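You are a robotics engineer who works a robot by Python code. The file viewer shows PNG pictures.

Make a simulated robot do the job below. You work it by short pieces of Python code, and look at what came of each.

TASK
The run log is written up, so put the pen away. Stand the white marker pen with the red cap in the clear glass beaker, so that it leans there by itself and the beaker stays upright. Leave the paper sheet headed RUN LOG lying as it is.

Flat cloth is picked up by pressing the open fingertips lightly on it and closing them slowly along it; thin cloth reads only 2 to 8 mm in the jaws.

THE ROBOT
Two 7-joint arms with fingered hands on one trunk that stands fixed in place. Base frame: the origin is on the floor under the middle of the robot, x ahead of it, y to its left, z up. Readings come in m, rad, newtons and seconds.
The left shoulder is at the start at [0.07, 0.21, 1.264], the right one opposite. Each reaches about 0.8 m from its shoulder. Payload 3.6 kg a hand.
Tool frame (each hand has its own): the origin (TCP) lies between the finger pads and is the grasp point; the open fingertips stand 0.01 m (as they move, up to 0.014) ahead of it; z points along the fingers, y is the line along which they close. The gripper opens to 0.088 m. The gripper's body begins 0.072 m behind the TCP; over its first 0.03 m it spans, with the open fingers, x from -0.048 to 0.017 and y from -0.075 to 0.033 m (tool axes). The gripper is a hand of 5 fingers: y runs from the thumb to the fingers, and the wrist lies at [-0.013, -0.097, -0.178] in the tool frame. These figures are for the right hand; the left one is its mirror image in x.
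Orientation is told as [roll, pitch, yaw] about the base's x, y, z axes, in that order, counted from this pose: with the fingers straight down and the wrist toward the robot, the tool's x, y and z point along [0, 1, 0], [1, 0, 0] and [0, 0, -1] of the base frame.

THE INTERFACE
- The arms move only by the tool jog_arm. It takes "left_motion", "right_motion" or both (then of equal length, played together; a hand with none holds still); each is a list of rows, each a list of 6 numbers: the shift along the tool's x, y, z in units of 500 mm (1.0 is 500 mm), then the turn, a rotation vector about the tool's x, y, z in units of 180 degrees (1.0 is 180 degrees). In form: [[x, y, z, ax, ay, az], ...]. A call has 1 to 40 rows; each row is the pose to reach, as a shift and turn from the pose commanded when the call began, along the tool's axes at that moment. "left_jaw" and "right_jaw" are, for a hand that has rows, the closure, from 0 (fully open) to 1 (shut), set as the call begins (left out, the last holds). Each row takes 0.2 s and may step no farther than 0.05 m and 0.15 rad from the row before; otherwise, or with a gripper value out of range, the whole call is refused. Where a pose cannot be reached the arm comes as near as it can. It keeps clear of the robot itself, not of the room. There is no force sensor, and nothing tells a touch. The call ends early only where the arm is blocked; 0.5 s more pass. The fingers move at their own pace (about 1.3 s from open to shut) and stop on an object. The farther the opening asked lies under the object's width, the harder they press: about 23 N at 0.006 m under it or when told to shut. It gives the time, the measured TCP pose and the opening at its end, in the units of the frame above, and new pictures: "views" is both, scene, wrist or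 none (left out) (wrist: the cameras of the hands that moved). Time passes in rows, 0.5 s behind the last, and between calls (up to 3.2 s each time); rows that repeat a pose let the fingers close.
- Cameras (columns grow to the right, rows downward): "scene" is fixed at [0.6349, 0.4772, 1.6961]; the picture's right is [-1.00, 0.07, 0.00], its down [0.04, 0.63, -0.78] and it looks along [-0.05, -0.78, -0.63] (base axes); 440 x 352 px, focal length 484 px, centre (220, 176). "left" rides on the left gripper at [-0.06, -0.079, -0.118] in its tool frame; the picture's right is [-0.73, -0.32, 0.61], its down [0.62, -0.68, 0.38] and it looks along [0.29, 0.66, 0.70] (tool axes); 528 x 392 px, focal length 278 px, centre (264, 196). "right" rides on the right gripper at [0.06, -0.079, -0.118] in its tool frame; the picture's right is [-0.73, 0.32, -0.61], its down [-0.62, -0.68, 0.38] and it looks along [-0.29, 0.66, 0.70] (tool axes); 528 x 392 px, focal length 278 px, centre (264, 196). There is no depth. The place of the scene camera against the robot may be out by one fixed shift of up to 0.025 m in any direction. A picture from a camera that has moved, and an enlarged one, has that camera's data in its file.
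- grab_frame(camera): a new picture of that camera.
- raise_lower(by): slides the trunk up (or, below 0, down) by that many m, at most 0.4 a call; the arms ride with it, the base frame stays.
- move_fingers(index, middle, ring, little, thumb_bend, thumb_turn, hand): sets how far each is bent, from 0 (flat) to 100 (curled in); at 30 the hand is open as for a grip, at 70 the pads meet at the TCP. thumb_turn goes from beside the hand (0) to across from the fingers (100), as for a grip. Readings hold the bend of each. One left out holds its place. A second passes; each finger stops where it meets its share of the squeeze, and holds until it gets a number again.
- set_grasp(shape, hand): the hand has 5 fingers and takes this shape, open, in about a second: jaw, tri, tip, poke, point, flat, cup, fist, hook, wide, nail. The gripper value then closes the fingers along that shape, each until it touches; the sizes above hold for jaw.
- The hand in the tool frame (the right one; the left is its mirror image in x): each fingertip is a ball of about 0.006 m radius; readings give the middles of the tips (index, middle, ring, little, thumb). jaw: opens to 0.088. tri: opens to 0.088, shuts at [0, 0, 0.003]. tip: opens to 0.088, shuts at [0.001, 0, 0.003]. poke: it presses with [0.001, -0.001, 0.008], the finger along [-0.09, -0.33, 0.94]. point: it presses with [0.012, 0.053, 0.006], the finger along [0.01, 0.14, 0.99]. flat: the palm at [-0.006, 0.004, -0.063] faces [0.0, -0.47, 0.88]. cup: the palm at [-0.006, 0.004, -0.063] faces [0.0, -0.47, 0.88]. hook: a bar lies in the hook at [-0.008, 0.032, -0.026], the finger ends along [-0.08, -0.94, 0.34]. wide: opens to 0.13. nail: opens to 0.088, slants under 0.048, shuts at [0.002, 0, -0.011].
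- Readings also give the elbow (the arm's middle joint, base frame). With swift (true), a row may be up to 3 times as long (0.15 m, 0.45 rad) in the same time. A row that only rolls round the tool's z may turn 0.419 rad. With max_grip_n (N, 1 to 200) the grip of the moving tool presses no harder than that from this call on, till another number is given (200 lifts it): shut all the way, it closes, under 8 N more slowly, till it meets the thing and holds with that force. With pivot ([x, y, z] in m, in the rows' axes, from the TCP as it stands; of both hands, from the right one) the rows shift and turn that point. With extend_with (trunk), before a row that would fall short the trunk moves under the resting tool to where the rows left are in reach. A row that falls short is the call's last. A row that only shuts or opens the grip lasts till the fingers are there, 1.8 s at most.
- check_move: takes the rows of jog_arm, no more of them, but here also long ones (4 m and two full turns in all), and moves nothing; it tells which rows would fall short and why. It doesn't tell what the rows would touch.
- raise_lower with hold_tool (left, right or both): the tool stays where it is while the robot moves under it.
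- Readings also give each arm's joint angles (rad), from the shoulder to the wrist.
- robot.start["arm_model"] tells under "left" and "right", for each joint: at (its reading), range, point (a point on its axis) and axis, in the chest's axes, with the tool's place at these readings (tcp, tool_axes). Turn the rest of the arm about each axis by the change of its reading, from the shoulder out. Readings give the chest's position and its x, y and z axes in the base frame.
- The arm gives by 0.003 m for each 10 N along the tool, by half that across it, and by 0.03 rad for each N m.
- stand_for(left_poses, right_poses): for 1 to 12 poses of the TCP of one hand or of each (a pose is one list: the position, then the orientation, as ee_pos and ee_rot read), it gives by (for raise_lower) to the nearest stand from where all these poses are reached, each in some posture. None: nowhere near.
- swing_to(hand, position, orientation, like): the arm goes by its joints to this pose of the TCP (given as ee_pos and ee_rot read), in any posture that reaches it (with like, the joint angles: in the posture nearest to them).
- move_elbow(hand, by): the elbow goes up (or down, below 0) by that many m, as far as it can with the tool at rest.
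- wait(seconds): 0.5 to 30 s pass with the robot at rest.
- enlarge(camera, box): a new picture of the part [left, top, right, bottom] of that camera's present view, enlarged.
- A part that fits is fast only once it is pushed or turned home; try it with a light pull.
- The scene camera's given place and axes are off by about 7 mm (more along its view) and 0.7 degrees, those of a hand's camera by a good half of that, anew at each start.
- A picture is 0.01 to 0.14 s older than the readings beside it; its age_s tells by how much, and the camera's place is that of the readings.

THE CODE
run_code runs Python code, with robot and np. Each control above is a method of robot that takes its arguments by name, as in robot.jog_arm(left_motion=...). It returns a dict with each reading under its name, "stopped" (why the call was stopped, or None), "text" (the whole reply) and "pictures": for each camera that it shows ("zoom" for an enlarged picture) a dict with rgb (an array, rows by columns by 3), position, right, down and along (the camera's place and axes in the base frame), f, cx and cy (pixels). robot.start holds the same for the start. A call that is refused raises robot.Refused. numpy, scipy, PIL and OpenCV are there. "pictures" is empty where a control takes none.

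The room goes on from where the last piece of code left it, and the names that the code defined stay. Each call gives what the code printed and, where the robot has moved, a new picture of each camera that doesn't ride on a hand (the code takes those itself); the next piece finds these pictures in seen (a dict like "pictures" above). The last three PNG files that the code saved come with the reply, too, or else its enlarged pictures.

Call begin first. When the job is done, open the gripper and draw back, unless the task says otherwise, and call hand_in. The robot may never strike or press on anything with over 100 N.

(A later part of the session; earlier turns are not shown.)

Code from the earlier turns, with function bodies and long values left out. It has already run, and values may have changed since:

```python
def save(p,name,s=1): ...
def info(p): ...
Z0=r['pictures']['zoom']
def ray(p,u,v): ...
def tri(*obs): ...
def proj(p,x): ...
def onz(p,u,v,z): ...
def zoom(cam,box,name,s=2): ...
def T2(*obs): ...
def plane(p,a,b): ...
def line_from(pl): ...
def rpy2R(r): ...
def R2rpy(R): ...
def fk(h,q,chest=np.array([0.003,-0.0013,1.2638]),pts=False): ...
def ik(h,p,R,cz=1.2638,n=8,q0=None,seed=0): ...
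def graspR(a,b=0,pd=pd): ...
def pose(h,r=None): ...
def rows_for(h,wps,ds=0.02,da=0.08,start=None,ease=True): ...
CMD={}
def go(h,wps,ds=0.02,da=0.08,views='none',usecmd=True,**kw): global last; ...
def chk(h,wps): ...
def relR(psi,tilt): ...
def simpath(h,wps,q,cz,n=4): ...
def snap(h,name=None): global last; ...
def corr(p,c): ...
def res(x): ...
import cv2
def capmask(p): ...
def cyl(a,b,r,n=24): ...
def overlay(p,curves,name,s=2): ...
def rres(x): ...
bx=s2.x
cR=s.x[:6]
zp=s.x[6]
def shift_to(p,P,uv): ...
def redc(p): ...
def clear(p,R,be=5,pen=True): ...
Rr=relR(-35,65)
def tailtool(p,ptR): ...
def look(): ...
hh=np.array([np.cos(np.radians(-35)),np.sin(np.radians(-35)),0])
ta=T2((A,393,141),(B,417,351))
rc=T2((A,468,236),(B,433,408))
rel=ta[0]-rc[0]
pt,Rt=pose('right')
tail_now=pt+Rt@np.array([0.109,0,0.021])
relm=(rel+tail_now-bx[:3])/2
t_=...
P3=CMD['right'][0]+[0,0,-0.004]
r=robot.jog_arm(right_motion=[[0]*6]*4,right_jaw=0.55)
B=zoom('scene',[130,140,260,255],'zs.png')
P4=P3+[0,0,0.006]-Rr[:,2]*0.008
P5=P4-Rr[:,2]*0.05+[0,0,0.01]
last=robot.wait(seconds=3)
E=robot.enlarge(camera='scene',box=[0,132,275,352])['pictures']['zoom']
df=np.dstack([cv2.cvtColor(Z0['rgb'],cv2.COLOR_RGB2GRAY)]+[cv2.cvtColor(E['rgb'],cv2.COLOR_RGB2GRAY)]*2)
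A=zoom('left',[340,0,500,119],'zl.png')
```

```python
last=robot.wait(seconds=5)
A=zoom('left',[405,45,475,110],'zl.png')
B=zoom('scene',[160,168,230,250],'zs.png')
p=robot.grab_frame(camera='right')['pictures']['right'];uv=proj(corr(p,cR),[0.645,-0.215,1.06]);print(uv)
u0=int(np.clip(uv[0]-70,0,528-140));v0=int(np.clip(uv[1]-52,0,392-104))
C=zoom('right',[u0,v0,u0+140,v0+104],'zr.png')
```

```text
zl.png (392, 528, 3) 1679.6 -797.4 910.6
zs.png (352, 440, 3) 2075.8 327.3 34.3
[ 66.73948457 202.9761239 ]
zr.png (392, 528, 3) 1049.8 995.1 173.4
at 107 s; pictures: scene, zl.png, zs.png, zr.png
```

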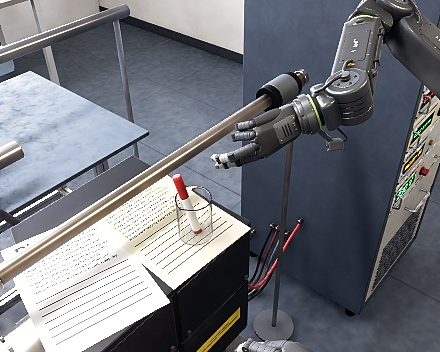

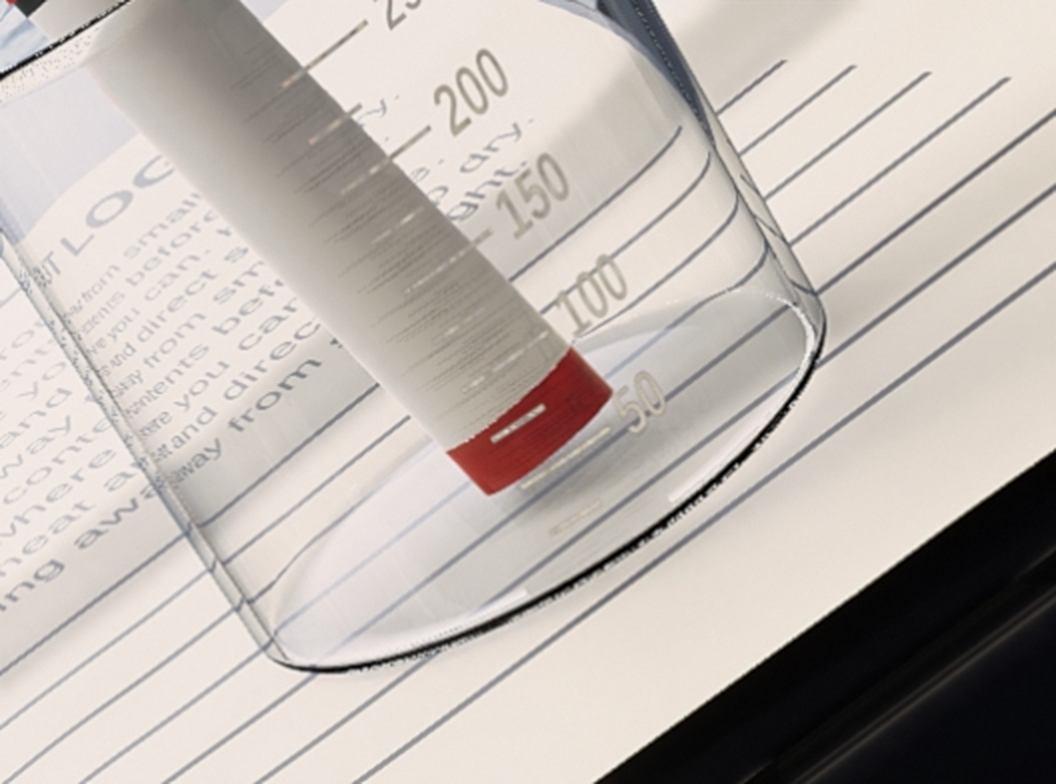

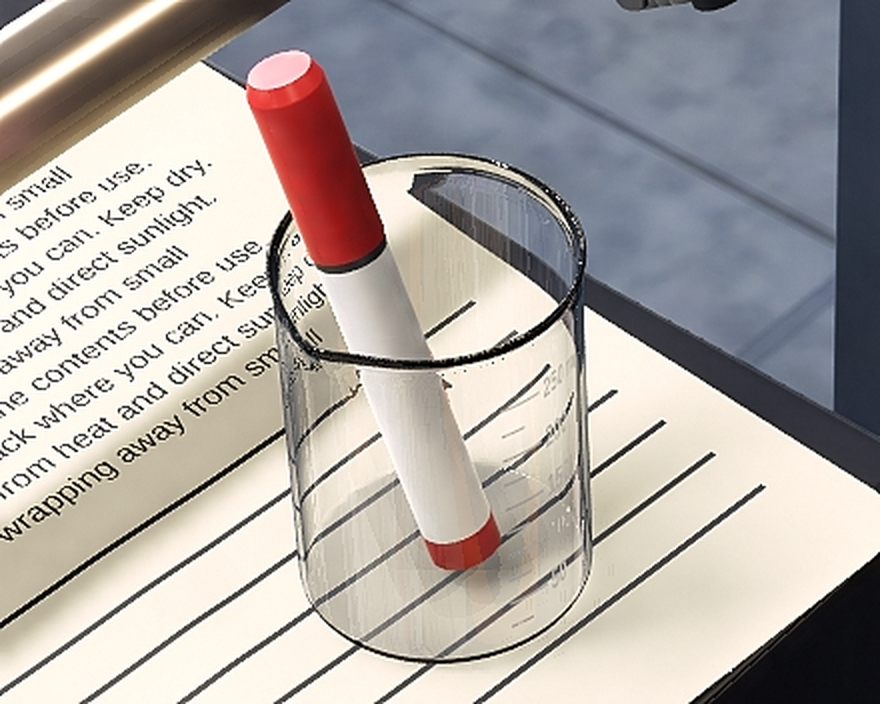

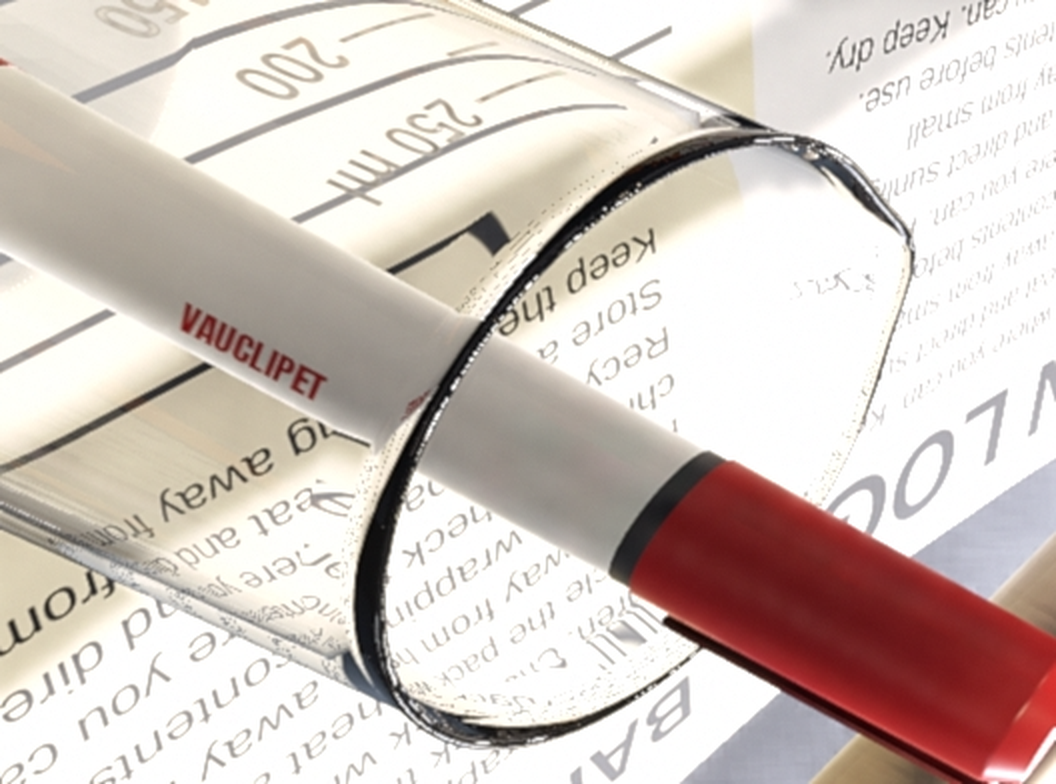

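```python
t=T2((A,549,444),(B,466,546));b=T2((A,548,488),(B,445,566));print(t,b,t[0]-b[0])
Cc=corr(C,cR);Bs=shift_to(B,[0.5562,-0.2258,zp],(765,487))
ring=T2((Bs,350,248),(Cc,668,520));print('ring',ring)
print('top',onz(Bs,280/2,70/2,1.125),'tail',onz(Bs,466/2,546/2,0.999))
cap=T2((Bs,286,92),(Cc,1040,722));print(cap)
d=(cap[0]-ring[0]);d/=np.linalg.norm(d);print('lean',np.degrees(np.arccos(d[2])),'tail',ring[0]-d*0.087)
```

```text
(array([ 0.6317, -0.2192,  0.9933]), [0.0012, 0.0012]) (array([ 0.6364, -0.2217,  0.9855]), [0.0021, 0.0021]) [-0.0047  0.0025  0.0078]
ring (array([ 0.6513, -0.2208,  1.0794]), [0.0002, 0.0002])
top [ 0.6644 -0.2284  1.125 ] tail [ 0.6281 -0.2053  0.999 ]
(array([ 0.6635, -0.2261,  1.1228]), [0.0017, 0.0017])
lean 17.039582474867846 tail [ 0.62791734 -0.21064196  0.99621908]
at 107 s; pictures: none, as the robot has not moved
```

Request:
hand_in()

```text
Handed in.
```

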